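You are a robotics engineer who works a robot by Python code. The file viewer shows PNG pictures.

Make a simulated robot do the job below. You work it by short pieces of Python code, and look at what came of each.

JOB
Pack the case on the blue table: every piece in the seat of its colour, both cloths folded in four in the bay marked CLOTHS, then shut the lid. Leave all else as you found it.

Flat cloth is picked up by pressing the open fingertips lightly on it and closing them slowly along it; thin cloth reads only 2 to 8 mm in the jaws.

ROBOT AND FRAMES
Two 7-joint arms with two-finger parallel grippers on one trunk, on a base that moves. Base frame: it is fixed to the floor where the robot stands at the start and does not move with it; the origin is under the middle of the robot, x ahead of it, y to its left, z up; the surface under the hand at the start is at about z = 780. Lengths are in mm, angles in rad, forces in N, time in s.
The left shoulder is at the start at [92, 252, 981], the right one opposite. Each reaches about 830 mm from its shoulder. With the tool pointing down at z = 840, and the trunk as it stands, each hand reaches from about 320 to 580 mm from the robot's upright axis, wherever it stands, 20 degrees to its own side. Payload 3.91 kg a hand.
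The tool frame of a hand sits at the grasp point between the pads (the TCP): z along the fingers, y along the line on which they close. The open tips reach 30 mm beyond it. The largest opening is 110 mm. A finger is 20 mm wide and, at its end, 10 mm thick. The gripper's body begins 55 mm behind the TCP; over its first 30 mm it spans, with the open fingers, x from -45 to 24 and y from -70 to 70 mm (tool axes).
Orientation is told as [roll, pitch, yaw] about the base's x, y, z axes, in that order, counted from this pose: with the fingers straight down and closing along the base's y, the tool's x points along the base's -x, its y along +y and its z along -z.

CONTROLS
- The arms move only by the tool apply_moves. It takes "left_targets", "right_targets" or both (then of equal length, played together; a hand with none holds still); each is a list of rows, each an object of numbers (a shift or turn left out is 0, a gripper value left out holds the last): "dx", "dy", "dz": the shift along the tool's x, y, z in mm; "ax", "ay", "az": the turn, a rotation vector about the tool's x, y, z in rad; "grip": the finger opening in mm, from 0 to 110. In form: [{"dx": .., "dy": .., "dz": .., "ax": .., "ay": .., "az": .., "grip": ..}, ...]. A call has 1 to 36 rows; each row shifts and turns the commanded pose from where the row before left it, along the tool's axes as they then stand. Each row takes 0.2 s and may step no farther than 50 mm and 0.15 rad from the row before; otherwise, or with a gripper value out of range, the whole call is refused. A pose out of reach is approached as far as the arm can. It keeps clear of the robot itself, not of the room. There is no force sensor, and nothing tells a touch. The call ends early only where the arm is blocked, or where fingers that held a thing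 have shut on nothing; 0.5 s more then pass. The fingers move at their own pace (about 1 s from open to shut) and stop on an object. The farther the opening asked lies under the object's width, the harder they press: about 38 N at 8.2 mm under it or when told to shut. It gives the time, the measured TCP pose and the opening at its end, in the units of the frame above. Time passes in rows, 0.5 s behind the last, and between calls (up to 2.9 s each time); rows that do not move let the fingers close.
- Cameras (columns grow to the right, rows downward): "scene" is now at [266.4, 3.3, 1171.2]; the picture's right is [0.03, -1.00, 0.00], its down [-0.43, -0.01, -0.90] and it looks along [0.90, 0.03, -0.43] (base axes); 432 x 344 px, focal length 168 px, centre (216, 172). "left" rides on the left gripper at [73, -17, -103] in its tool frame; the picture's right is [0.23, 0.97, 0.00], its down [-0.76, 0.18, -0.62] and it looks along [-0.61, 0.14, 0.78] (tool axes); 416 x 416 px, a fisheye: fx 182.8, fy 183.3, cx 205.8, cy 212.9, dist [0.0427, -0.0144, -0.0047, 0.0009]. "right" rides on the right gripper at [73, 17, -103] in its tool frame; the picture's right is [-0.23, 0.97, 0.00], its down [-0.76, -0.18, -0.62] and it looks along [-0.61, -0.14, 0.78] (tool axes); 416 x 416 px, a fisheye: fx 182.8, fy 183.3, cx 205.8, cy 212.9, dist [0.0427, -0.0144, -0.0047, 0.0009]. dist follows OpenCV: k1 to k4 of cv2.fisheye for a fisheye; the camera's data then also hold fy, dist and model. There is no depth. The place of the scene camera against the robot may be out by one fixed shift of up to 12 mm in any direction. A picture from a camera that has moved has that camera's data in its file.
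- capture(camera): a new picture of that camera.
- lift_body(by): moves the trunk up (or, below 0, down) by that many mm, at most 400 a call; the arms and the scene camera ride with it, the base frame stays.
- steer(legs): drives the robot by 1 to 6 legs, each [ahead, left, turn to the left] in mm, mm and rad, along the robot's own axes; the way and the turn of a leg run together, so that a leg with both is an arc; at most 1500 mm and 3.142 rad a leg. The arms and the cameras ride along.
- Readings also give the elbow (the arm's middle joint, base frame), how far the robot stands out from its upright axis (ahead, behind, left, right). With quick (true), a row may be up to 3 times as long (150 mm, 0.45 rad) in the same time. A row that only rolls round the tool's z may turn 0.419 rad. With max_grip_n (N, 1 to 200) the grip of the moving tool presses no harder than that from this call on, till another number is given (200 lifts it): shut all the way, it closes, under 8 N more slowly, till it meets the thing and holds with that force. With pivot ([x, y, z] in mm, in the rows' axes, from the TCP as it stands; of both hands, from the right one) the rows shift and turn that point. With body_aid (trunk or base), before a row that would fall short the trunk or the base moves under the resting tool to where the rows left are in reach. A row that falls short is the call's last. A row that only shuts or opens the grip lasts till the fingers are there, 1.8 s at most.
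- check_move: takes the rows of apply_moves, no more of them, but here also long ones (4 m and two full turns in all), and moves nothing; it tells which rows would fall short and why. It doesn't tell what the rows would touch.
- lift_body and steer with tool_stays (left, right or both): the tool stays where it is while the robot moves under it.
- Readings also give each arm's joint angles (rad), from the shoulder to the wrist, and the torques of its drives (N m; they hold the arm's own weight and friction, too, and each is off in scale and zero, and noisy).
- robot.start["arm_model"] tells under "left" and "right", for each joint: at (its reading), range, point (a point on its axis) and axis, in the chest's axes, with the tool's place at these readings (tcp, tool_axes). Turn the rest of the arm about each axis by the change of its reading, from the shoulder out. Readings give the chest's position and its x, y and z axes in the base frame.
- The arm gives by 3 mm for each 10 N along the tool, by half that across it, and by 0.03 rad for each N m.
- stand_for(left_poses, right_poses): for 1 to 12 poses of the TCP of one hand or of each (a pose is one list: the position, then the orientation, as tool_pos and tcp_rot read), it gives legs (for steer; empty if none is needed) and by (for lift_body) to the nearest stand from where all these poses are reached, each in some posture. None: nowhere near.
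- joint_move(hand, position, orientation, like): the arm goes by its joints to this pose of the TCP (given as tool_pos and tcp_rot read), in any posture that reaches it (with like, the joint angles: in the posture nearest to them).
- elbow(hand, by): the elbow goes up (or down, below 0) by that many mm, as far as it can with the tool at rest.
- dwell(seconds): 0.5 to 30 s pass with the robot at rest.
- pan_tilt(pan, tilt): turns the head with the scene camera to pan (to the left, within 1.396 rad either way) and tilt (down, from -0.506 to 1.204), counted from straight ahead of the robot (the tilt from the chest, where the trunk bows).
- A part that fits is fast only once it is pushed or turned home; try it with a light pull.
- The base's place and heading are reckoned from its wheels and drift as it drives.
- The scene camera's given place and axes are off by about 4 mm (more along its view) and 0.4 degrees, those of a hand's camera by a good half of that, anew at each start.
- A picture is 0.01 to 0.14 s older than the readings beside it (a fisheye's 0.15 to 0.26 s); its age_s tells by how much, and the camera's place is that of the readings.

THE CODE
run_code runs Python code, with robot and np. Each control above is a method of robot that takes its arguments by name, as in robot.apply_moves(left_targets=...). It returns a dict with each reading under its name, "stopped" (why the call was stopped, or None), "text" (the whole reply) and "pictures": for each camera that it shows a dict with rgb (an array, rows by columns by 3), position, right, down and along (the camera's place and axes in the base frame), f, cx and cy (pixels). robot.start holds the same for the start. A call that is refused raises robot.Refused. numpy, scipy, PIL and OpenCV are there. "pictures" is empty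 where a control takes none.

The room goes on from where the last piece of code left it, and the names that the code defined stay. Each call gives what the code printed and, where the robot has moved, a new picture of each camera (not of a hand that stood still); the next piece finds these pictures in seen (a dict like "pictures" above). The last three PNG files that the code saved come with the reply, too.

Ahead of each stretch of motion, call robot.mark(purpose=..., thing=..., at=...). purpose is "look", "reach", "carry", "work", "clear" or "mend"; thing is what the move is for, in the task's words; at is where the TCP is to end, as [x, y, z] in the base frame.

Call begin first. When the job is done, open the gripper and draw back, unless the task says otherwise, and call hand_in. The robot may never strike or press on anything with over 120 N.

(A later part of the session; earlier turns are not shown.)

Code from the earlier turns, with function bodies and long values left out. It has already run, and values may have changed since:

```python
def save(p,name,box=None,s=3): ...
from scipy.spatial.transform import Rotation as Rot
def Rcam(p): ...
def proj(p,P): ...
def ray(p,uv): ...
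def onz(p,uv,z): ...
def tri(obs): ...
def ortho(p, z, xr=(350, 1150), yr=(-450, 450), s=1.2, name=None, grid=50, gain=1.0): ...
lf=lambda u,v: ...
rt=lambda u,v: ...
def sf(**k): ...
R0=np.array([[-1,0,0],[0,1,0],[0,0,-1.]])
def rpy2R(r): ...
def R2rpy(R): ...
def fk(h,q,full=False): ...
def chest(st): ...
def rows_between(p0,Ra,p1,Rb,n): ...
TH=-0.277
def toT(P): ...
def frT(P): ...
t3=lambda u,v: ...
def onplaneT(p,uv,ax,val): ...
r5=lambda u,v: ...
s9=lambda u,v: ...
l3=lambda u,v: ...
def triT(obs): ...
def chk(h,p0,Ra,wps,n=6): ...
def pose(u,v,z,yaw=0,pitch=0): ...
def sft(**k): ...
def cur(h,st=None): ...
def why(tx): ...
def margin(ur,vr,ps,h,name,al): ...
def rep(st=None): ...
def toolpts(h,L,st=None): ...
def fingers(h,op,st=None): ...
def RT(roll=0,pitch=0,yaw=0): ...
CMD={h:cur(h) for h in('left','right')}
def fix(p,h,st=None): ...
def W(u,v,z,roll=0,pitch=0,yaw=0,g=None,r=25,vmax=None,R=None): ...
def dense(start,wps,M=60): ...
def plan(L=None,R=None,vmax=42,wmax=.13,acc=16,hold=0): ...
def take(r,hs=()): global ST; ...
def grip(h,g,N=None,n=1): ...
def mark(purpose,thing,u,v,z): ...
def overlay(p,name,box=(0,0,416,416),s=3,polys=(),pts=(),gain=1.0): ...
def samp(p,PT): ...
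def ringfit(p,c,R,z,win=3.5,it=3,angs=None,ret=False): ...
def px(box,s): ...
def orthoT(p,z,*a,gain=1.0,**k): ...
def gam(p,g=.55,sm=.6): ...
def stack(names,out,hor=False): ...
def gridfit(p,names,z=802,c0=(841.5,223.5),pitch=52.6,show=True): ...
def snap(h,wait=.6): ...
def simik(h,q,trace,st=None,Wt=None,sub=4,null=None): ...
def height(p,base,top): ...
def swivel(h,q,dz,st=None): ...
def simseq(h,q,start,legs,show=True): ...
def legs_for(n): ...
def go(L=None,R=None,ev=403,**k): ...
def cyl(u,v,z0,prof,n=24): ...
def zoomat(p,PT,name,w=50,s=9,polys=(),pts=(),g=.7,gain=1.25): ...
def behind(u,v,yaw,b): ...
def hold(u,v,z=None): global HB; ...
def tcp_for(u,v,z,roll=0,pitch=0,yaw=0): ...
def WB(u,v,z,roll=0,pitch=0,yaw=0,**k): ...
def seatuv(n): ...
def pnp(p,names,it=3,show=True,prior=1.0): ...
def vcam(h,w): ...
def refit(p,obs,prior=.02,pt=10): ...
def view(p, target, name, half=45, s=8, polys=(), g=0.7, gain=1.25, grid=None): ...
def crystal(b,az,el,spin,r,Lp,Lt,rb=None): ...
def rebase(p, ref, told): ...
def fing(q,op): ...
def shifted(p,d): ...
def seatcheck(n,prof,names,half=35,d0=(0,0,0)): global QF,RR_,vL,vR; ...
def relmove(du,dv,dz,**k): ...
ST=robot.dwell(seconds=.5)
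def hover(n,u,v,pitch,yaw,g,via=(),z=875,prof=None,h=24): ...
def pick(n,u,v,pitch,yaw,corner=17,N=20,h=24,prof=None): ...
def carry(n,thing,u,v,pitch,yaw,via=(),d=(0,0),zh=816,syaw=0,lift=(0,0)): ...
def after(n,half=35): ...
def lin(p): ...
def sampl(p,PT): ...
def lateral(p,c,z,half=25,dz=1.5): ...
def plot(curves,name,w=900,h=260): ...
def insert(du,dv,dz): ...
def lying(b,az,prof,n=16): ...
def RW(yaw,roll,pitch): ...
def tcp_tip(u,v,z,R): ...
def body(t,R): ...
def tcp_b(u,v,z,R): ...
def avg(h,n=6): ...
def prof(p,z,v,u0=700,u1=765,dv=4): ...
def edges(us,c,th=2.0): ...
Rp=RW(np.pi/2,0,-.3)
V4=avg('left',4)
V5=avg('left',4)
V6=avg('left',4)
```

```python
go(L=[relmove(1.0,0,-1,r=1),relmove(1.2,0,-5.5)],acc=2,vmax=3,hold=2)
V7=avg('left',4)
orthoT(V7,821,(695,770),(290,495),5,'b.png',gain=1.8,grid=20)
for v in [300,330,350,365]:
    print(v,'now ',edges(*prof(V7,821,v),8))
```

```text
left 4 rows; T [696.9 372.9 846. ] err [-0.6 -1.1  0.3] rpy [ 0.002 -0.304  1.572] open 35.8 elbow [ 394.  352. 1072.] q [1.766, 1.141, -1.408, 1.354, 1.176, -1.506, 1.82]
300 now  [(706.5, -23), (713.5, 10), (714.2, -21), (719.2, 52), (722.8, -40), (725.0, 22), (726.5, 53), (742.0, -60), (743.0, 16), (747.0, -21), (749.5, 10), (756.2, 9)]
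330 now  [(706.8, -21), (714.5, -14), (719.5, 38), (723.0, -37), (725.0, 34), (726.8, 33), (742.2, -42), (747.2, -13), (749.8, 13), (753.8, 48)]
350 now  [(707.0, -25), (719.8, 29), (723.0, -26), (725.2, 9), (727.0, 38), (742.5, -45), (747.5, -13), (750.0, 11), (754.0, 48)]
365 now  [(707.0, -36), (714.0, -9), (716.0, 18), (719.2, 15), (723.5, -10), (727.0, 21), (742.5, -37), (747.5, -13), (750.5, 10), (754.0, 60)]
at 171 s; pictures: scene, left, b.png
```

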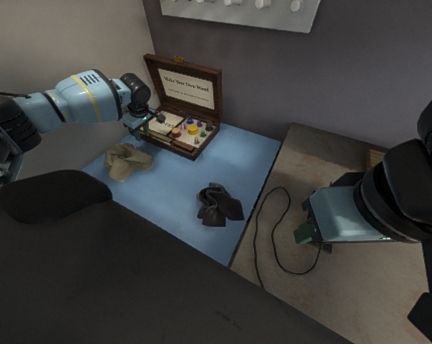

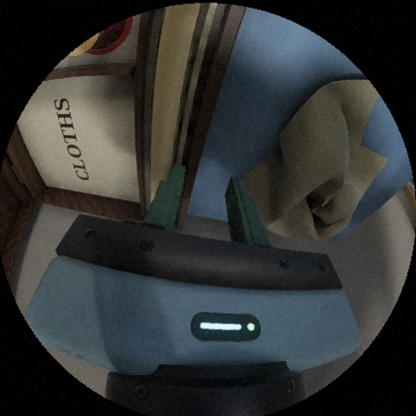

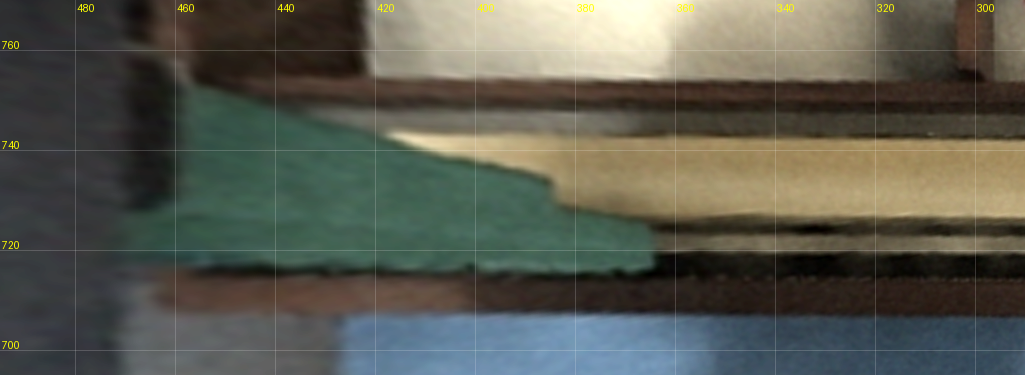

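```python
mark('clear','pale wand',700,345,915)
go(L=[relmove(-.5,0,22,r=8),W(700,345,915,R=RW(np.pi/2-.15,0,-.25))],acc=12,hold=2)
V8=avg('left',6)
orthoT(V8,821,(695,770),(240,495),4,'b.png',gain=1.8,grid=20)
view(V8,[733,450,815],'a.png',half=40,s=10,g=.7,gain=1.4)
for v in [280,330,380]:
    print(v,'now ',edges(*prof(V8,821,v),8))
```

```text
left 7 rows; T [698.7 344.8 915.5] err [-1.3 -0.2  0.5] rpy [-0.002 -0.253  1.424] open 35.8 elbow [ 389.  358. 1095.] q [1.892, 1.175, -1.381, 1.468, 1.25, -1.625, 1.707]
280 now  [(705.8, -16), (718.5, 33), (722.2, -32), (725.0, 10), (726.5, 43), (742.2, -41), (743.8, 15), (748.5, -15), (754.8, 26), (764.2, -10)]
330 now  [(706.2, -12), (713.5, -10), (718.8, 32), (722.5, -39), (724.8, 26), (726.0, 21), (727.0, 26), (742.5, -34), (744.2, 9), (755.0, 26)]
380 now  [(706.2, -15), (718.5, 25), (719.8, 37), (722.8, -44), (725.5, 10), (726.8, 9), (744.0, -16), (744.8, -16), (748.8, -18), (755.2, 37)]
at 173 s; pictures: scene, left, b.png, a.png
```

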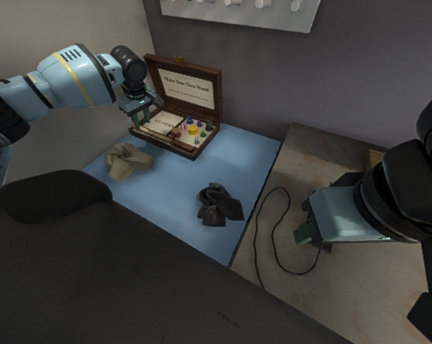

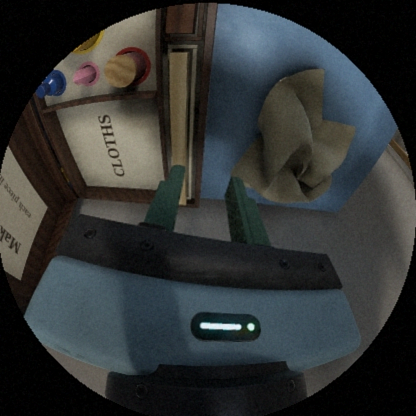

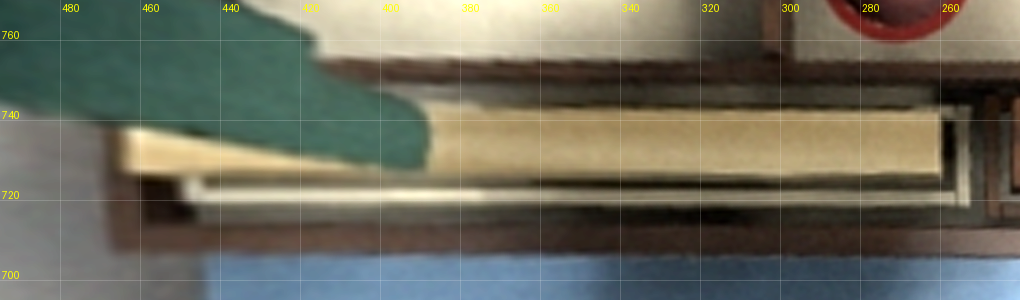

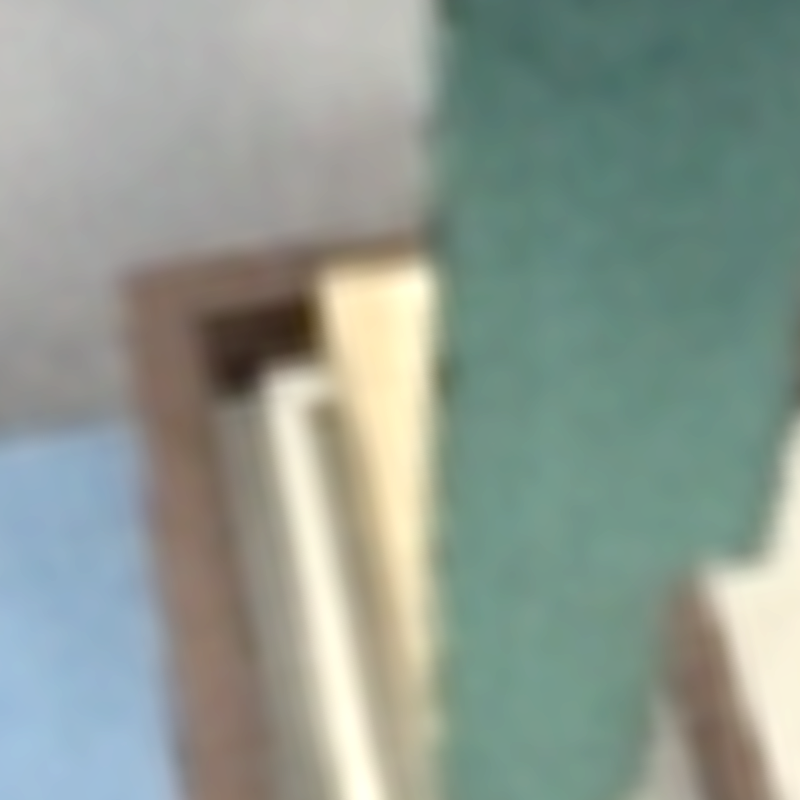

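```python
mark('mend','pale wand',711,461,851)
Rq=RW(np.pi/2,0,-.45)
pl=[W(711.3,452,885,R=Rq,r=15),W(711.3,461,866,R=Rq)]
go(L=pl,dry=True)
go(L=pl,hold=2,acc=12)
V9=avg('left',6)
print(toT(V9['position']))
orthoT(V9,823.7,(695,770),(380,510),7,'b.png',gain=1.8,grid=20)
```

```text
left elbow maxv 357.0 minz 1079.0 end [ 407.  346. 1079.] margin 0.39 j 6 [ 1.83  1.1  -1.45  1.09  1.07 -1.45  1.62]
6 rows; every row is in reach
left 8 rows; T [710.5 460.9 866.7] err [-0.8 -0.1  0.7] rpy [ 0.    -0.452  1.569] open 35.8 elbow [ 405.  347. 1079.] q [1.829, 1.108, -1.447, 1.1, 1.061, -1.45, 1.621]
[727.15  350.647 927.691]
at 174 s; pictures: scene, left, b.png
```

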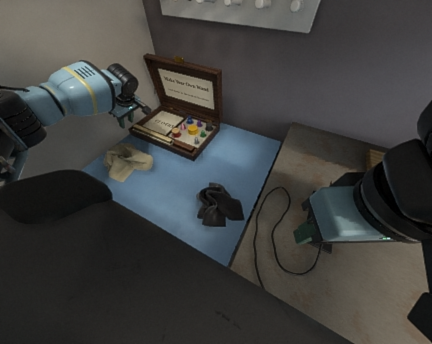

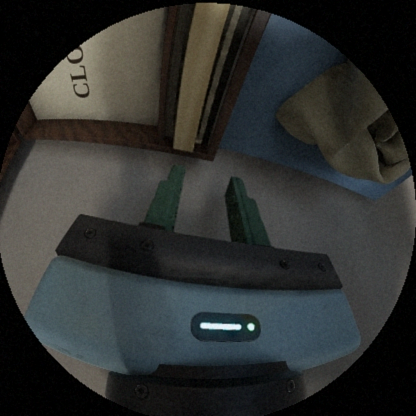

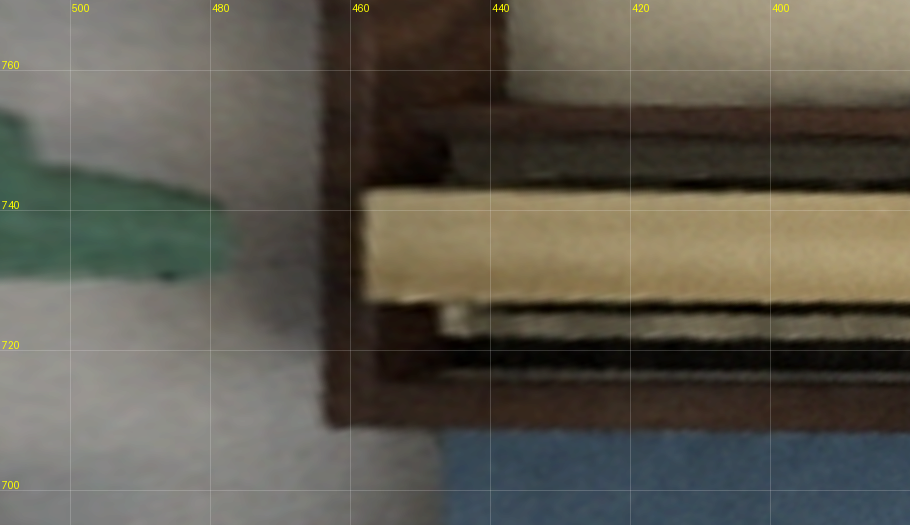

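```python
go(L=[relmove(0,0,-14.8,r=1),relmove(0,-6,-15,vmax=3)],acc=5,vmax=12,hold=2)
V10=avg('left',6)
print(toT(V10['position']))
orthoT(V10,823.7,(695,770),(380,510),7,'b.png',gain=1.8,grid=20)
```

```text
left 7 rows; T [709.9 455.1 852.1] err [-1.4  0.1  1.1] rpy [ 0.    -0.452  1.569] open 35.8 elbow [ 406.  345. 1073.] q [1.798, 1.101, -1.445, 1.107, 1.058, -1.433, 1.648]
[726.51  344.851 913.091]
at 176 s; pictures: scene, left, b.png
```

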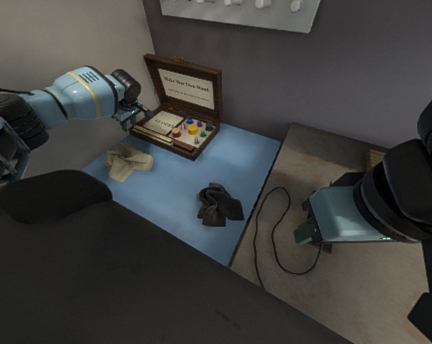

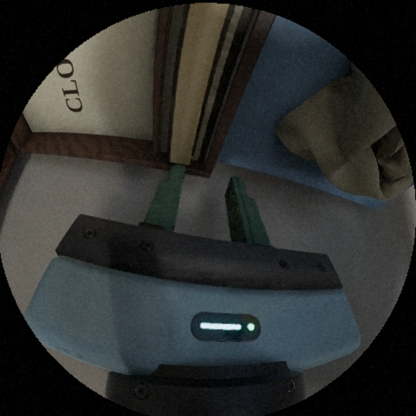

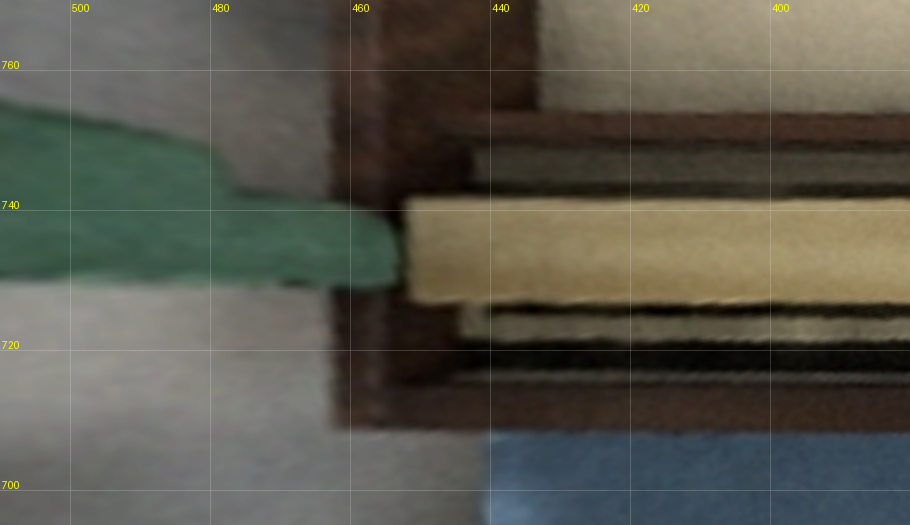

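```python
D=np.deg2rad
def RL(yaw,f=0,s=0): return Rot.from_euler('ZYXZ'[:1],[TH]).as_matrix().reshape(3,3)@Rot.from_euler('y',-f).as_matrix()@Rot.from_euler('x',s).as_matrix()@Rot.from_euler('z',D(yaw)).as_matrix()@R0
def X(u,v,z,yaw,f=0,s=0,**k): return W(u,v,z,R=RL(yaw,f,s),**k)
print('RIGHT')
qr=simseq('right',ST['right_joint angles'],CMD['right'],[
 ('hover',[X(560,-130,990,70,0,-.05),X(590,-98,900,97,0,-.12)]),
 ('A',[X(590,-102,811,97,0,-.12)]),
 ('away',[X(610,-95,840,100,0,-.12),X(685,-80,850,110,0,-.1)]),
 ('lift',[X(640,-70,950,95,.2,0),X(560,-50,1060,90,.5,0)]),
 ('down',[X(470,-50,1040,90,.5,0),X(660,-50,880,90,.2,0)]),
 ('back',[X(600,-50,880,90,.1,0),X(495,-50,815,90,0,0)])])
print('LEFT')
ql=simseq('left',ST['left_joint angles'],CMD['left'],[
 ('hover',[X(705,440,900,90,0,.4),X(500,70,890,27,0,0)]),
 ('B',[X(530,-55,860,27),X(533,-60,811,27)]),
 ('lift',[X(510,0,880,0,0,0),X(520,110,980,-50,.3),X(560,190,1060,-90,.5,0)]),
 ('down',[X(470,190,1040,-90,.5,0),X(660,190,880,-90,.2,0)]),
 ('back',[X(600,190,880,-90,.1,0),X(495,190,815,-90,0,0)])])
```

```text
RIGHT
hover      maxv -380 minz 1120 end [ 557. -380. 1120.] margin 0.0 j 7 q [ 2.09 -0.1  -1.68  1.47 -1.54  1.59 -3.  ]
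A          maxv -375 minz 1079 end [ 553. -375. 1079.] margin 0.0 j 7 q [ 1.98 -0.12 -1.83  1.42 -1.63  1.44 -3.  ]
away       maxv -330 minz 1086 end [ 542. -330. 1090.] margin 0.0 j 7 q [ 2.   -0.26 -1.75  0.93 -1.56  1.49 -3.  ]
lift       maxv -340 minz 1099 end [ 521. -353. 1251.] margin 0.0 j 7 q [ 2.5  -0.18 -1.57  1.68 -1.64  1.59 -2.86]
down       maxv -330 minz 1130 end [ 547. -342. 1130.] margin 0.0 j 7 q [ 2.13 -0.22 -1.82  1.23 -1.63  1.32 -3.  ]
back       maxv -340 minz 1096 end [ 546. -340. 1096.] margin 0.0 j 7 q [ 2.03 -0.23 -1.88  1.62 -1.62  1.27 -2.87]
LEFT
hover      maxv 382 minz 1077 end [ 387.  357. 1078.] margin 0.05 j 4 q [ 1.79  1.17 -1.42  2.46  1.43 -1.59  1.76]
B          maxv 350 minz 1013 end [ 493.  246. 1013.] margin 0.06 j 4 q [ 1.69  0.67 -1.55  2.2   1.2  -1.57  2.  ]
lift       maxv 396 minz 1018 end [ 261.  396. 1129.] margin 0.0 j 4 q [ 2.17  1.57 -1.23  2.4   1.52 -1.53 -0.74]
down       maxv 398 minz 1095 end [ 371.  367. 1095.] margin 0.0 j 4 q [ 1.9   1.24 -1.52  1.94  1.35 -1.34 -0.84]
back       maxv 394 minz 1096 end [ 283.  394. 1098.] margin 0.2 j 4 q [ 1.75  1.51 -1.66  2.32  1.27 -1.29 -0.71]
at 176 s; pictures: none, as the robot has not moved
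```

```python
print('RIGHT')
qr=simseq('right',ST['right_joint angles'],CMD['right'],[
 ('hover',[X(560,-150,1000,-40,0,-.05),X(588,-95,900,-90,0,-.2)]),
 ('A',[X(588,-99,811,-90,0,-.2)]),
 ('away',[X(610,-92,840,-90,0,-.15),X(690,-80,850,-80,0,-.1)]),
 ('lift',[X(660,-70,950,-95,.2,0),X(600,-50,1060,-110,.4,0)]),
 ('down',[X(525,-50,1040,-110,.3,0),X(700,-50,880,-110,.3,0)]),
 ('back',[X(640,-50,880,-110,.1,0),X(545,-50,815,-110,0,0)])])
print('LEFT')
ql=simseq('left',ST['left_joint angles'],CMD['left'],[
 ('hover',[X(705,440,900,90,0,.4),X(520,120,885,27,0,0)]),
 ('B',[X(530,-55,860,27),X(533,-60,811,27)]),
 ('lift',[X(520,0,880,0,0,0),X(560,110,980,-50,.2),X(600,190,1060,-90,.4,0)]),
 ('down',[X(525,190,1040,-90,.2,0),X(700,190,880,-90,.3,0)]),
 ('back',[X(640,190,880,-90,.1,0),X(545,190,815,-90,0,0)])])
```

```text
RIGHT
hover      maxv -349 minz 1175 end [ 544. -349. 1175.] margin 0.2 j 2 q [ 2.28 -0.2  -1.9   1.41 -1.3   1.45 -0.05]
A          maxv -340 minz 1124 end [ 546. -340. 1124.] margin 0.17 j 2 q [ 2.13 -0.23 -2.03  1.36 -1.4   1.33 -0.04]
away       maxv -320 minz 1114 end [ 540. -320. 1114.] margin 0.11 j 2 q [ 2.09 -0.29 -1.94  0.9  -1.35  1.39 -0.59]
lift       maxv -328 minz 1125 end [ 503. -354. 1286.] margin 0.13 j 2 q [ 2.64 -0.18 -1.75  1.52 -1.39  1.37  0.44]
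down       maxv -324 minz 1157 end [ 539. -324. 1157.] margin 0.12 j 2 q [ 2.24 -0.28 -2.01  1.13 -1.51  1.16  0.2 ]
back       maxv -326 minz 1131 end [ 544. -332. 1131.] margin 0.13 j 2 q [ 2.15 -0.26 -2.    1.47 -1.43  1.13  0.45]
LEFT
hover      maxv 384 minz 1078 end [ 348.  376. 1089.] margin 0.14 j 4 q [ 1.79  1.3  -1.42  2.37  1.43 -1.54  1.55]
B          maxv 371 minz 1013 end [ 493.  246. 1013.] margin 0.13 j 4 q [ 1.69  0.67 -1.55  2.2   1.2  -1.57  2.  ]
lift       maxv 388 minz 1019 end [ 312.  388. 1133.] margin 0.11 j 4 q [ 2.15  1.42 -1.25  2.21  1.54 -1.61 -0.78]
down       maxv 394 minz 1088 end [ 387.  359. 1088.] margin 0.19 j 4 q [ 1.86  1.18 -1.48  1.85  1.27 -1.26 -0.86]
back       maxv 385 minz 1087 end [ 320.  385. 1087.] margin 0.35 j 4 q [ 1.74  1.39 -1.59  2.16  1.33 -1.32 -0.76]
at 176 s; pictures: none, as the robot has not moved
```

```python
mark('reach','dark cloth',588,-95,900)
L=[X(711,457,888,90,0,.42,r=15),X(650,320,915,65,0,.2,g=30,r=60),X(520,120,885,27,0,0)]
R=[X(506,-241,1028,22,.09,.04,r=8),X(555,-160,1000,-35,0,-.05,g=27,r=40),X(588,-92,900,-90,0,-.2)]
go(L=L,R=R,dry=True)
go(L=L,R=R,hold=2)
PL=avg('left',8); PR=avg('right',8)
save(PL,'a.png',(0,0,416,416),2)
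orthoT(PL,783,(480,680),(-170,70),4,'b.png',gain=2.2,grid=20)
orthoT(PR,783,(480,680),(-170,70),4,'c.png',gain=2.2,grid=20)
```

```text
left elbow maxv 382.0 minz 1078.0 end [ 348.  376. 1088.] margin 0.14 j 4 [ 1.78  1.3  -1.41  2.37  1.43 -1.54  1.55]
right elbow maxv -347.0 minz 1174.0 end [ 544. -347. 1174.] margin 0.19 j 2 [ 2.28 -0.21 -1.89  1.4  -1.3   1.45 -0.05]
18 rows; every row is in reach
left 20 rows; T [519.7 119.  884.8] err [-0.3 -1.  -0.2] rpy [ 0.    -0.006  0.476] open 29.8 elbow [ 349.  376. 1089.] q [1.78, 1.302, -1.417, 2.379, 1.422, -1.539, 1.559]
right 20 rows; T [587.8 -92.9 900.4] err [-0.2 -0.9  0.4] rpy [ 0.    -0.199 -1.573] open 27.5 elbow [ 544. -348. 1174.] q [2.274, -0.202, -1.892, 1.403, -1.307, 1.454, -0.047]
at 180 s; pictures: scene, right, left, a.png, b.png, c.png
```

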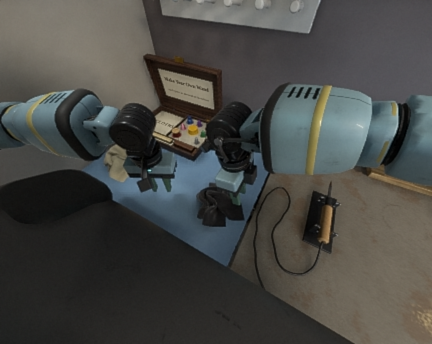

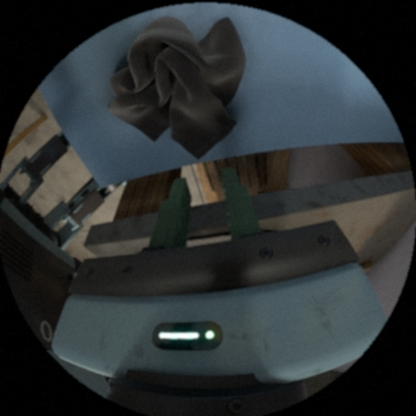

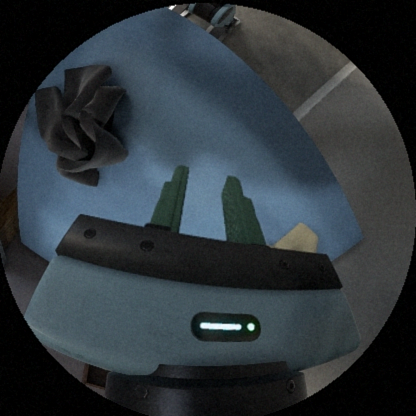

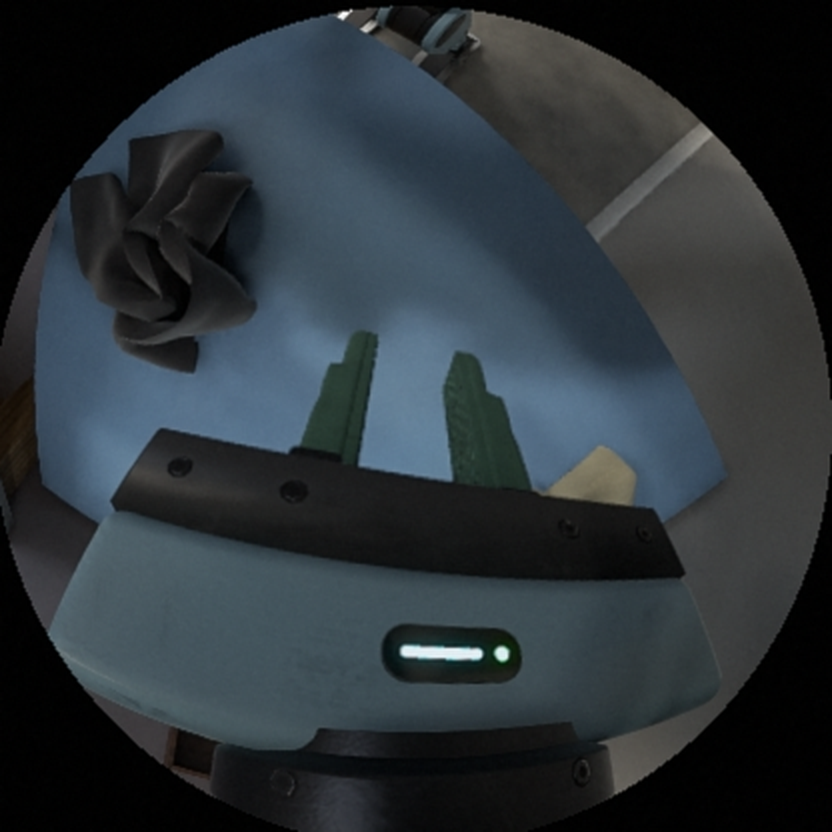

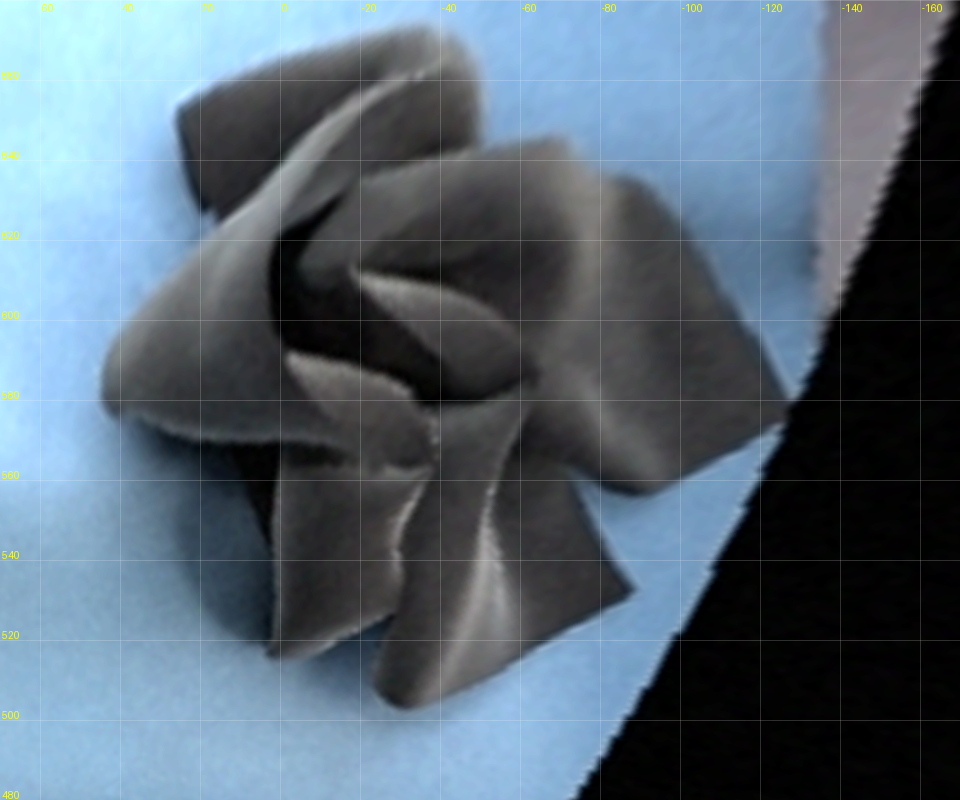

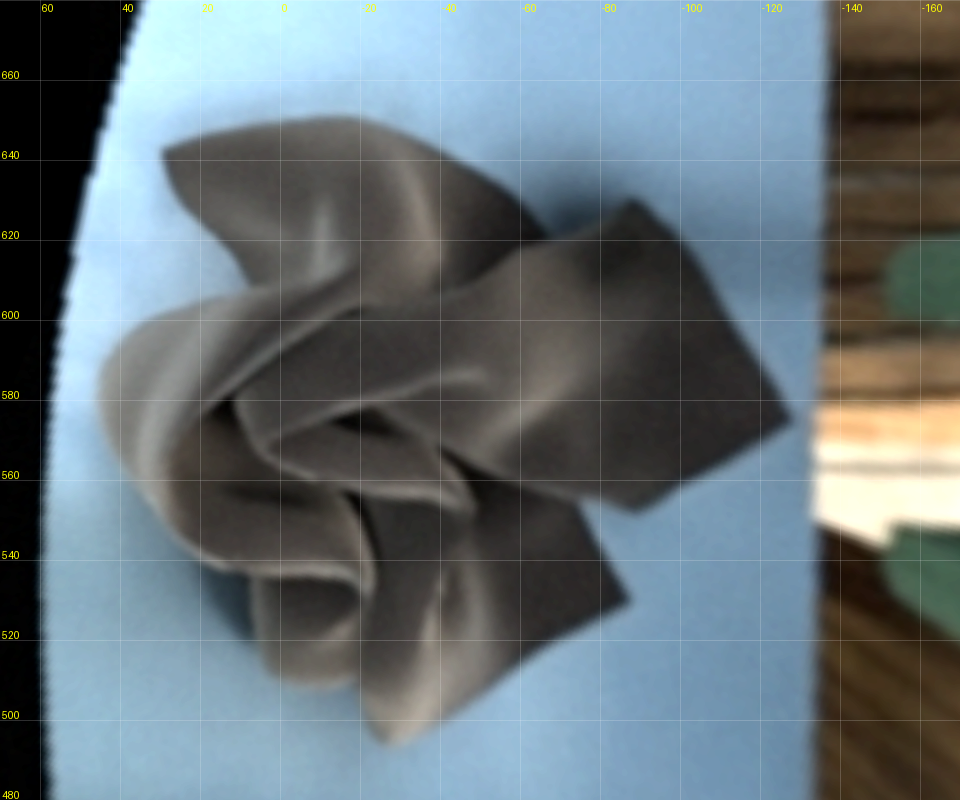

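```python
print(toT(PR['position']))
orthoT(PR,885,(480,700),(-220,-80),4,'a.png',gain=2.0,grid=20)
save(PR,'b.png',(0,0,416,416),2)
print(body([587,-99,811],RL(-90,0,-.2)).round())
S=avg('scene',3); view(S,[588,-80,930],'c.png',half=130,s=3.3,g=.7,gain=1.3)
```

```text
[605.013  -1.008 986.936]
[[ 517. -132.  874.]
 [ 517. -126.  903.]
 [ 657. -132.  874.]
 [ 657. -126.  903.]
 [ 517.  -65.  860.]
 [ 517.  -59.  890.]
 [ 657.  -65.  860.]
 [ 657.  -59.  890.]]
at 180 s; pictures: a.png, b.png, c.png
```

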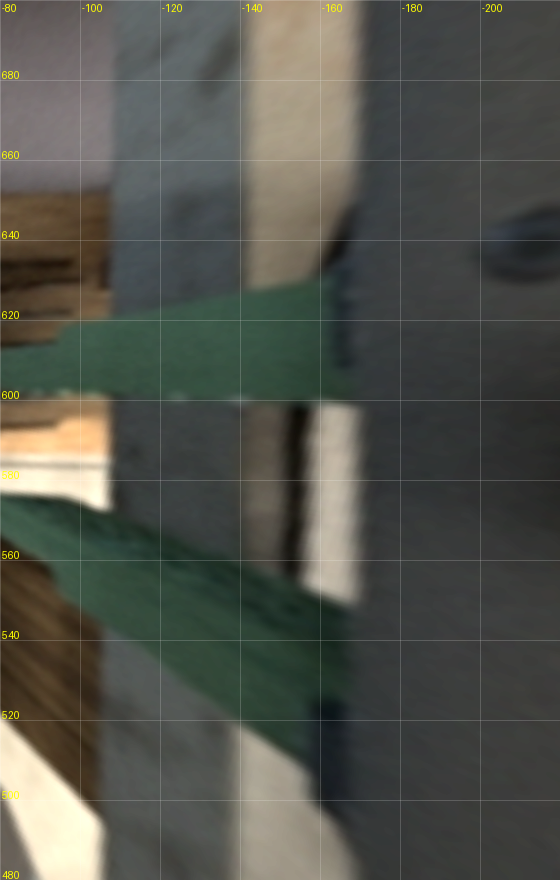

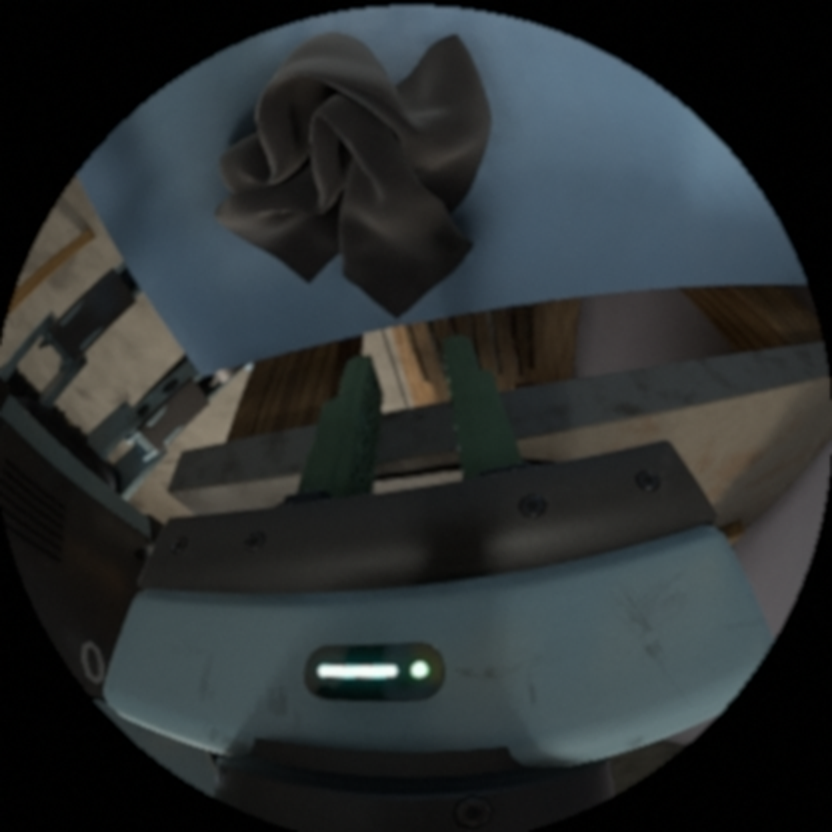

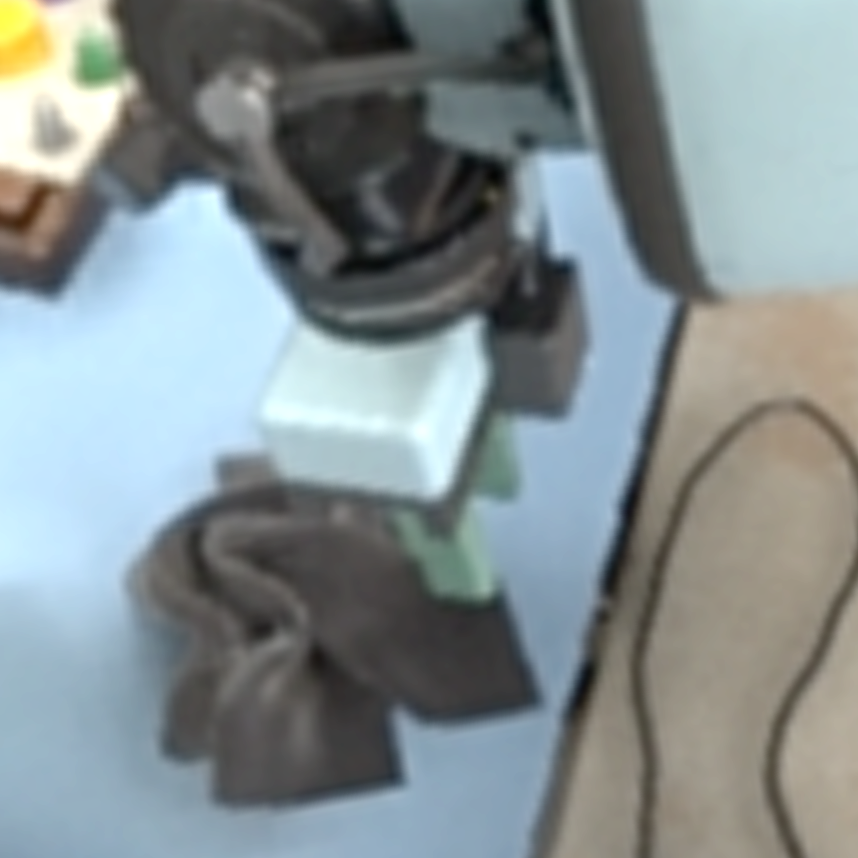

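```python
mark('reach','dark cloth',587,-98,812)
go(R=[X(587,-98,824,-90,0,-.2,r=3),X(587,-98,812.5,-90,0,-.2,vmax=5)],acc=10,hold=1)
PR=avg('right',4); save(PR,'a.png',(100,60,320,280),4)
```

```text
right 8 rows; T [587.1 -98.4 812.6] err [ 0.1 -0.4  0.1] rpy [ 0.    -0.199 -1.571] open 27.5 elbow [ 547. -340. 1122.] q [2.122, -0.23, -2.011, 1.358, -1.419, 1.342, -0.035]
at 182 s; pictures: scene, right, a.png
```

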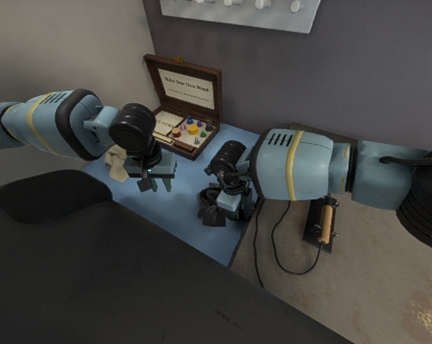

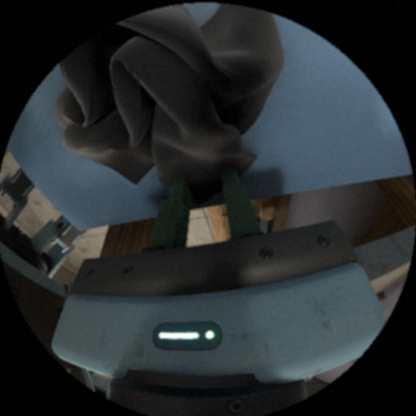

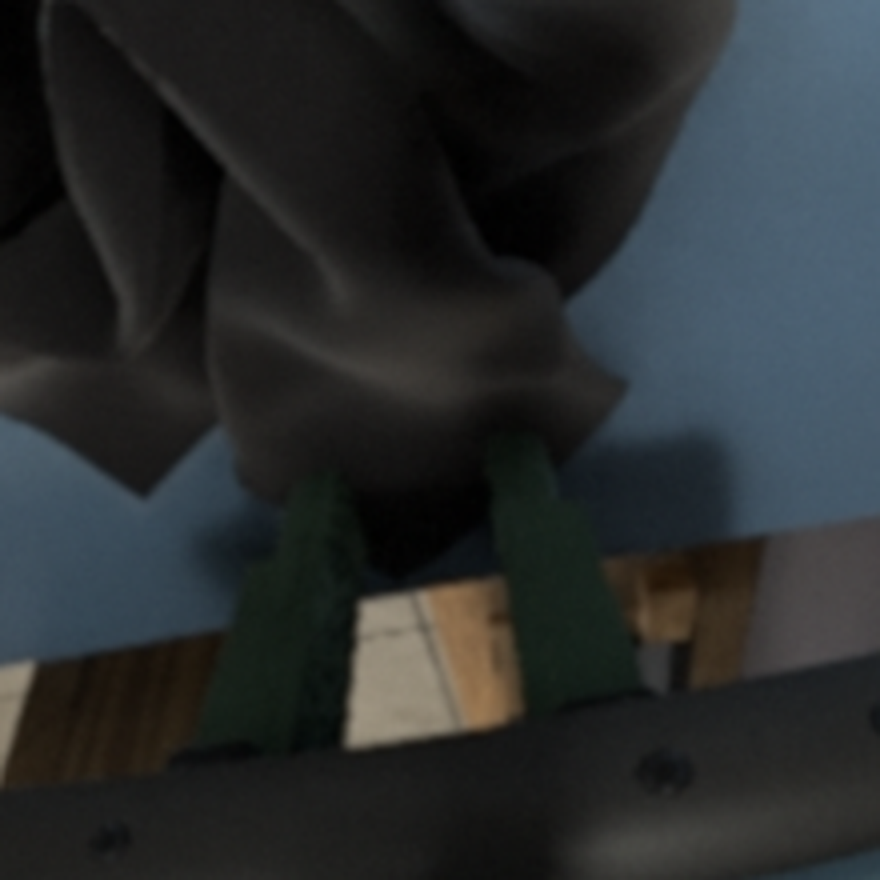

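```python
def rel(h,du,dv,dz,**k):
    t=toT(CMD[h][0]); return dict(p=frT(t+[du,dv,dz]),R=k.get('R',CMD[h][1]),g=k.get('g'),r=k.get('r',2),vmax=k.get('vmax'))
go(R=[rel('right',0,0,-3)],acc=3,vmax=4,hold=0)
print(ST['right_joint torques'])
```

```text
right 1 rows; T [587.  -98.1 811.5] err [ 0.  -0.1  2. ] rpy [ 0.002 -0.199 -1.571] open 27.2 elbow [ 547. -340. 1122.] q [2.121, -0.232, -2.012, 1.356, -1.421, 1.34, -0.035]
[21.62, -0.58, 4.31, -0.14, -0.14, 0.11, -0.06]
at 182 s; pictures: scene
```

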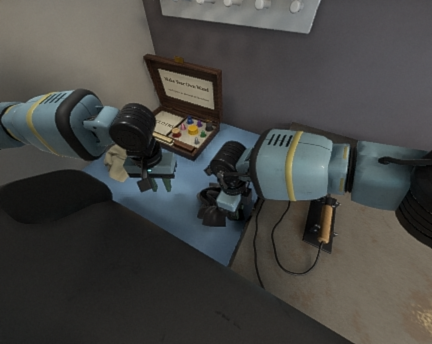

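```python
def pinch(hs,steps,N=None):
    kw={} if N is None else dict(max_grip_n=N)
    r=robot.apply_moves(**{h+'_targets':[{'grip':float(g)} for g in steps] for h in hs},**kw); take(r)
    for h in hs: print(h,'open',r[h+'_opening'],'err',toT(cur(h)[0]-CMD[h][0]).round(1),r['stopped'],'t',r['time'])
    return r
pinch(['right'],[22,17,12,6,0])
PR=avg('right',4); save(gam(PR,.6,0),'a.png',(100,60,320,280),4)
```

```text
right open 1.9 err [ 0.1 -0.4  2. ] None t 184.5
at 185 s; pictures: scene, right, a.png
```

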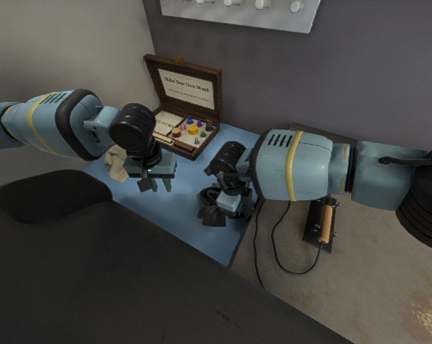

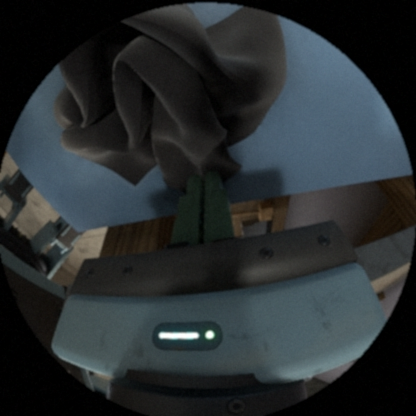

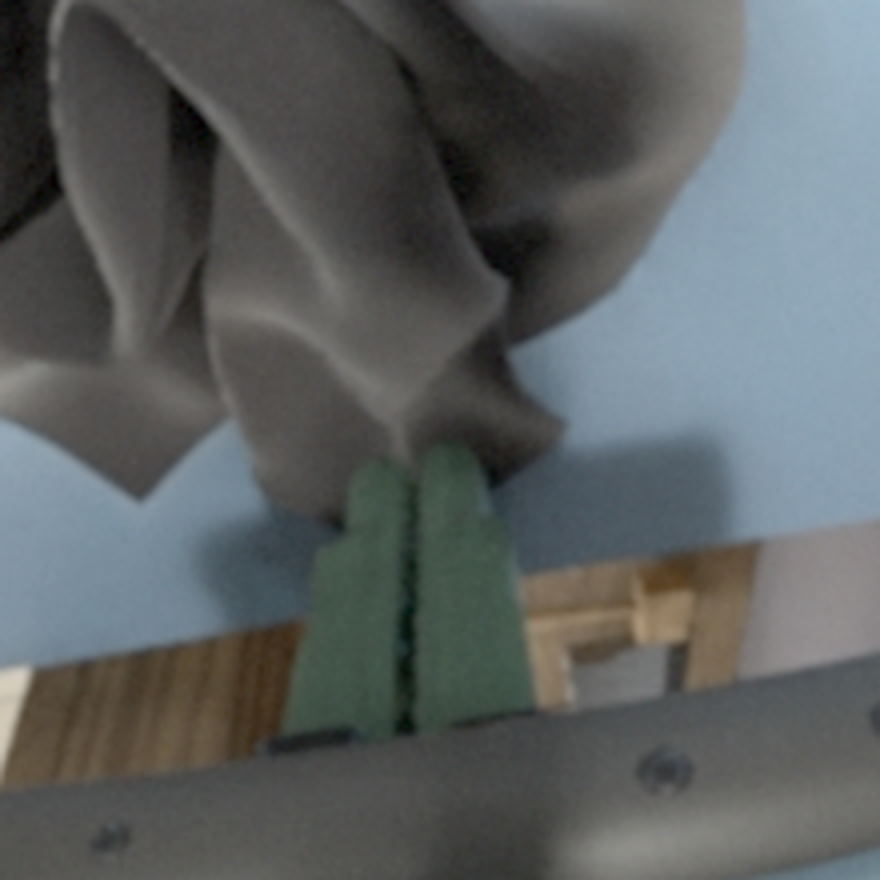

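```python
mark('work','dark cloth',535,-62,866)
R=[X(590,-95,832,-90,0,-.18,r=10),X(678,-78,850,-85,0,-.12,r=10),X(686,-74,852,-85,0,-.1)]
L=[X(520,105,885,29,r=10),X(522,20,885,36,g=25,r=30),X(535,-62,866,40)]
go(L=L,R=R,dry=True)
go(L=L,R=R,hold=2,acc=12)
PL=avg('left',8); PR=avg('right',4)
save(gam(PL,.7,0),'a.png',(0,0,416,416),2)
orthoT(PL,783,(480,620),(-150,20),5,'b.png',gain=2.2,grid=20)
```

```text
left elbow maxv 372.0 minz 1040.0 end [ 502.  244. 1040.] margin 0.13 j 4 [ 1.77  0.67 -1.47  2.24  1.34 -1.65  2.26]
right elbow maxv -316.0 minz 1114.0 end [ 537. -316. 1114.] margin 0.09 j 2 [ 2.09 -0.31 -1.92  0.89 -1.36  1.4  -0.5 ]
7 rows; every row is in reach
left 10 rows; T [535.1 -63.2 865.5] err [ 0.1 -1.2 -0.5] rpy [ 0.    -0.005  0.699] open 25.0 elbow [ 504.  243. 1040.] q [1.782, 0.665, -1.478, 2.241, 1.339, -1.646, 2.265]
right 10 rows; T [685.8 -74.4 852.4] err [-0.2 -0.4  0.4] rpy [-0.01  -0.103 -1.484] open 1.9 elbow [ 539. -323. 1083.] q [1.974, -0.279, -1.698, 0.89, -1.616, 1.531, -0.487]
at 187 s; pictures: scene, right, left, a.png, b.png
```

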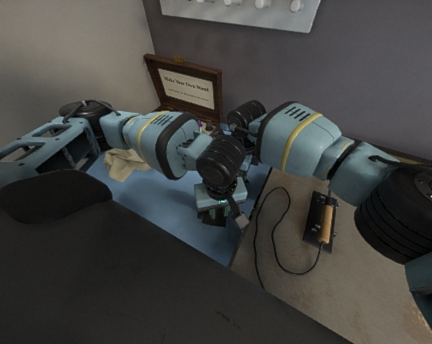

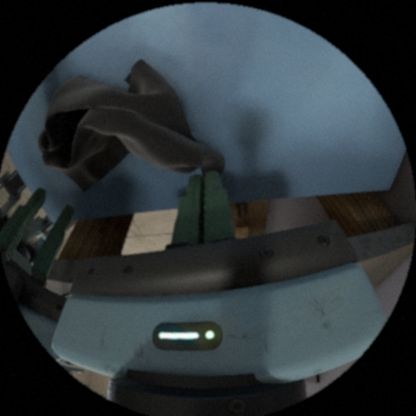

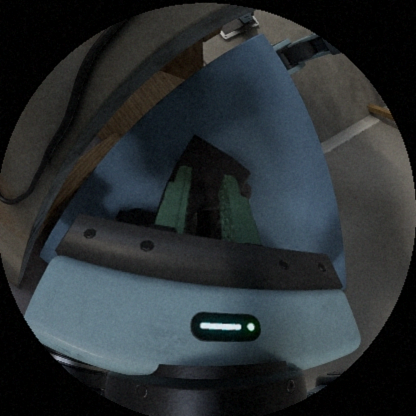

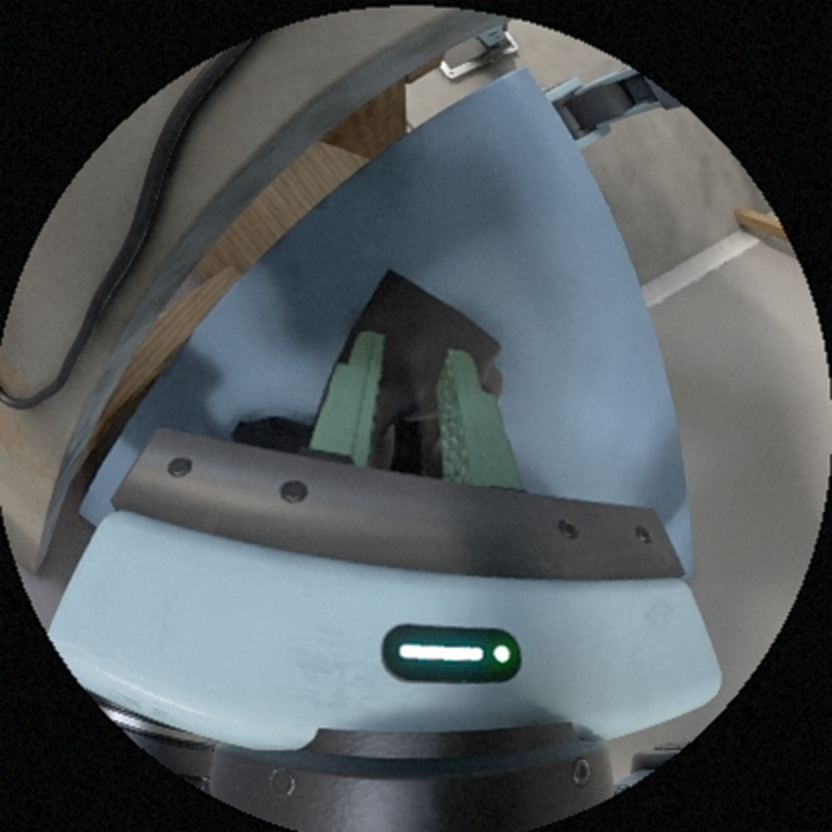

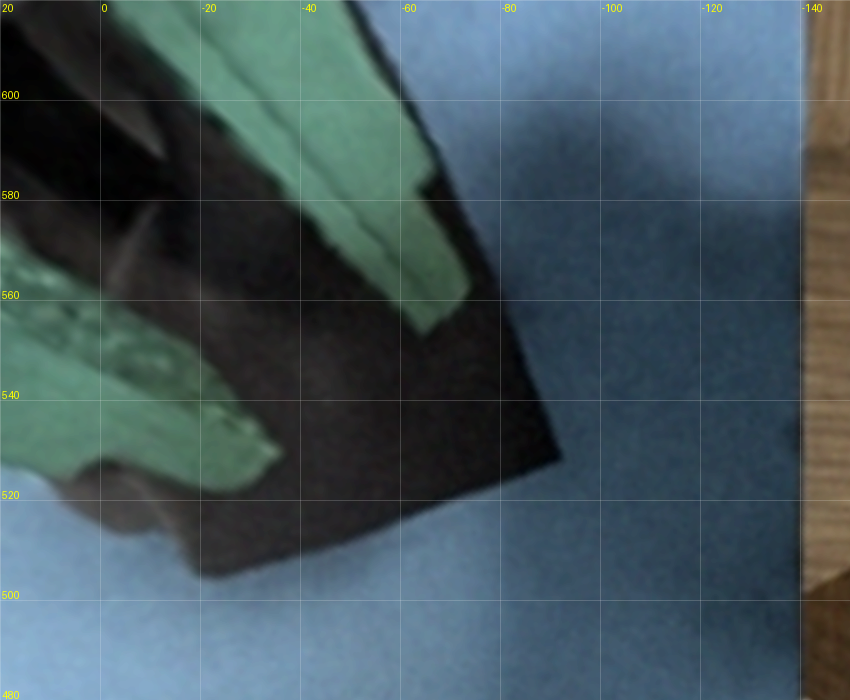

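```python
orthoT(PL,885,(480,620),(-180,-100),5,'b.png',gain=2.2,grid=20)
print(body([535,-67,811],RL(42)).round().min(0), toT(PL['position']))
```

```text
[ 470. -135.  866.] [ 489.994 -123.022  968.136]
at 187 s; pictures: b.png
```

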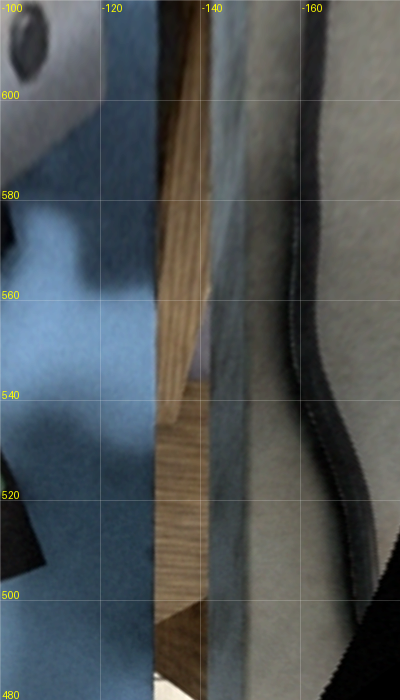

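```python
mark('reach','dark cloth',535,-66,810)
go(L=[X(534.5,-66,820,41,r=3),X(534.5,-66,810,41,vmax=5)],acc=10,hold=1)
```

```text
left 7 rows; T [534.9 -66.8 813. ] err [ 0.4 -0.8  3. ] rpy [-0.004 -0.007  0.715] open 24.6 elbow [ 497.  239. 1011.] q [1.684, 0.651, -1.543, 2.187, 1.196, -1.581, 2.255]
at 189 s; pictures: scene, left
```

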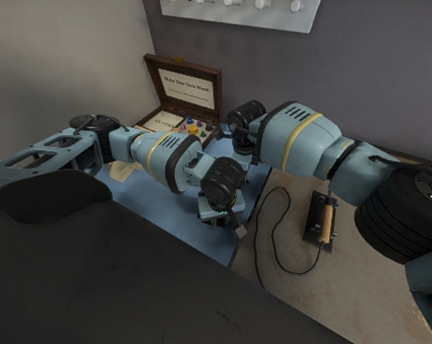

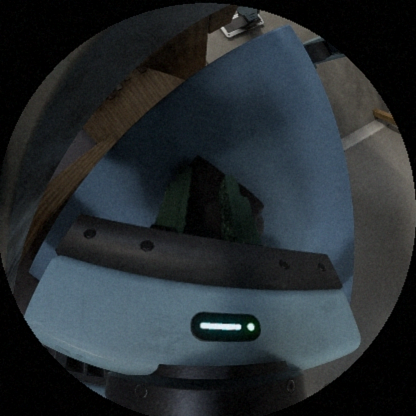

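```python
pinch(['left'],[18,12,6,0])
PL=avg('left',6); save(gam(PL,.5,0),'a.png',(100,60,320,280),4)
```

```text
left open 0.0 err [ 0.7 -1.4  3. ] None t 190.6
at 191 s; pictures: scene, left, a.png
```

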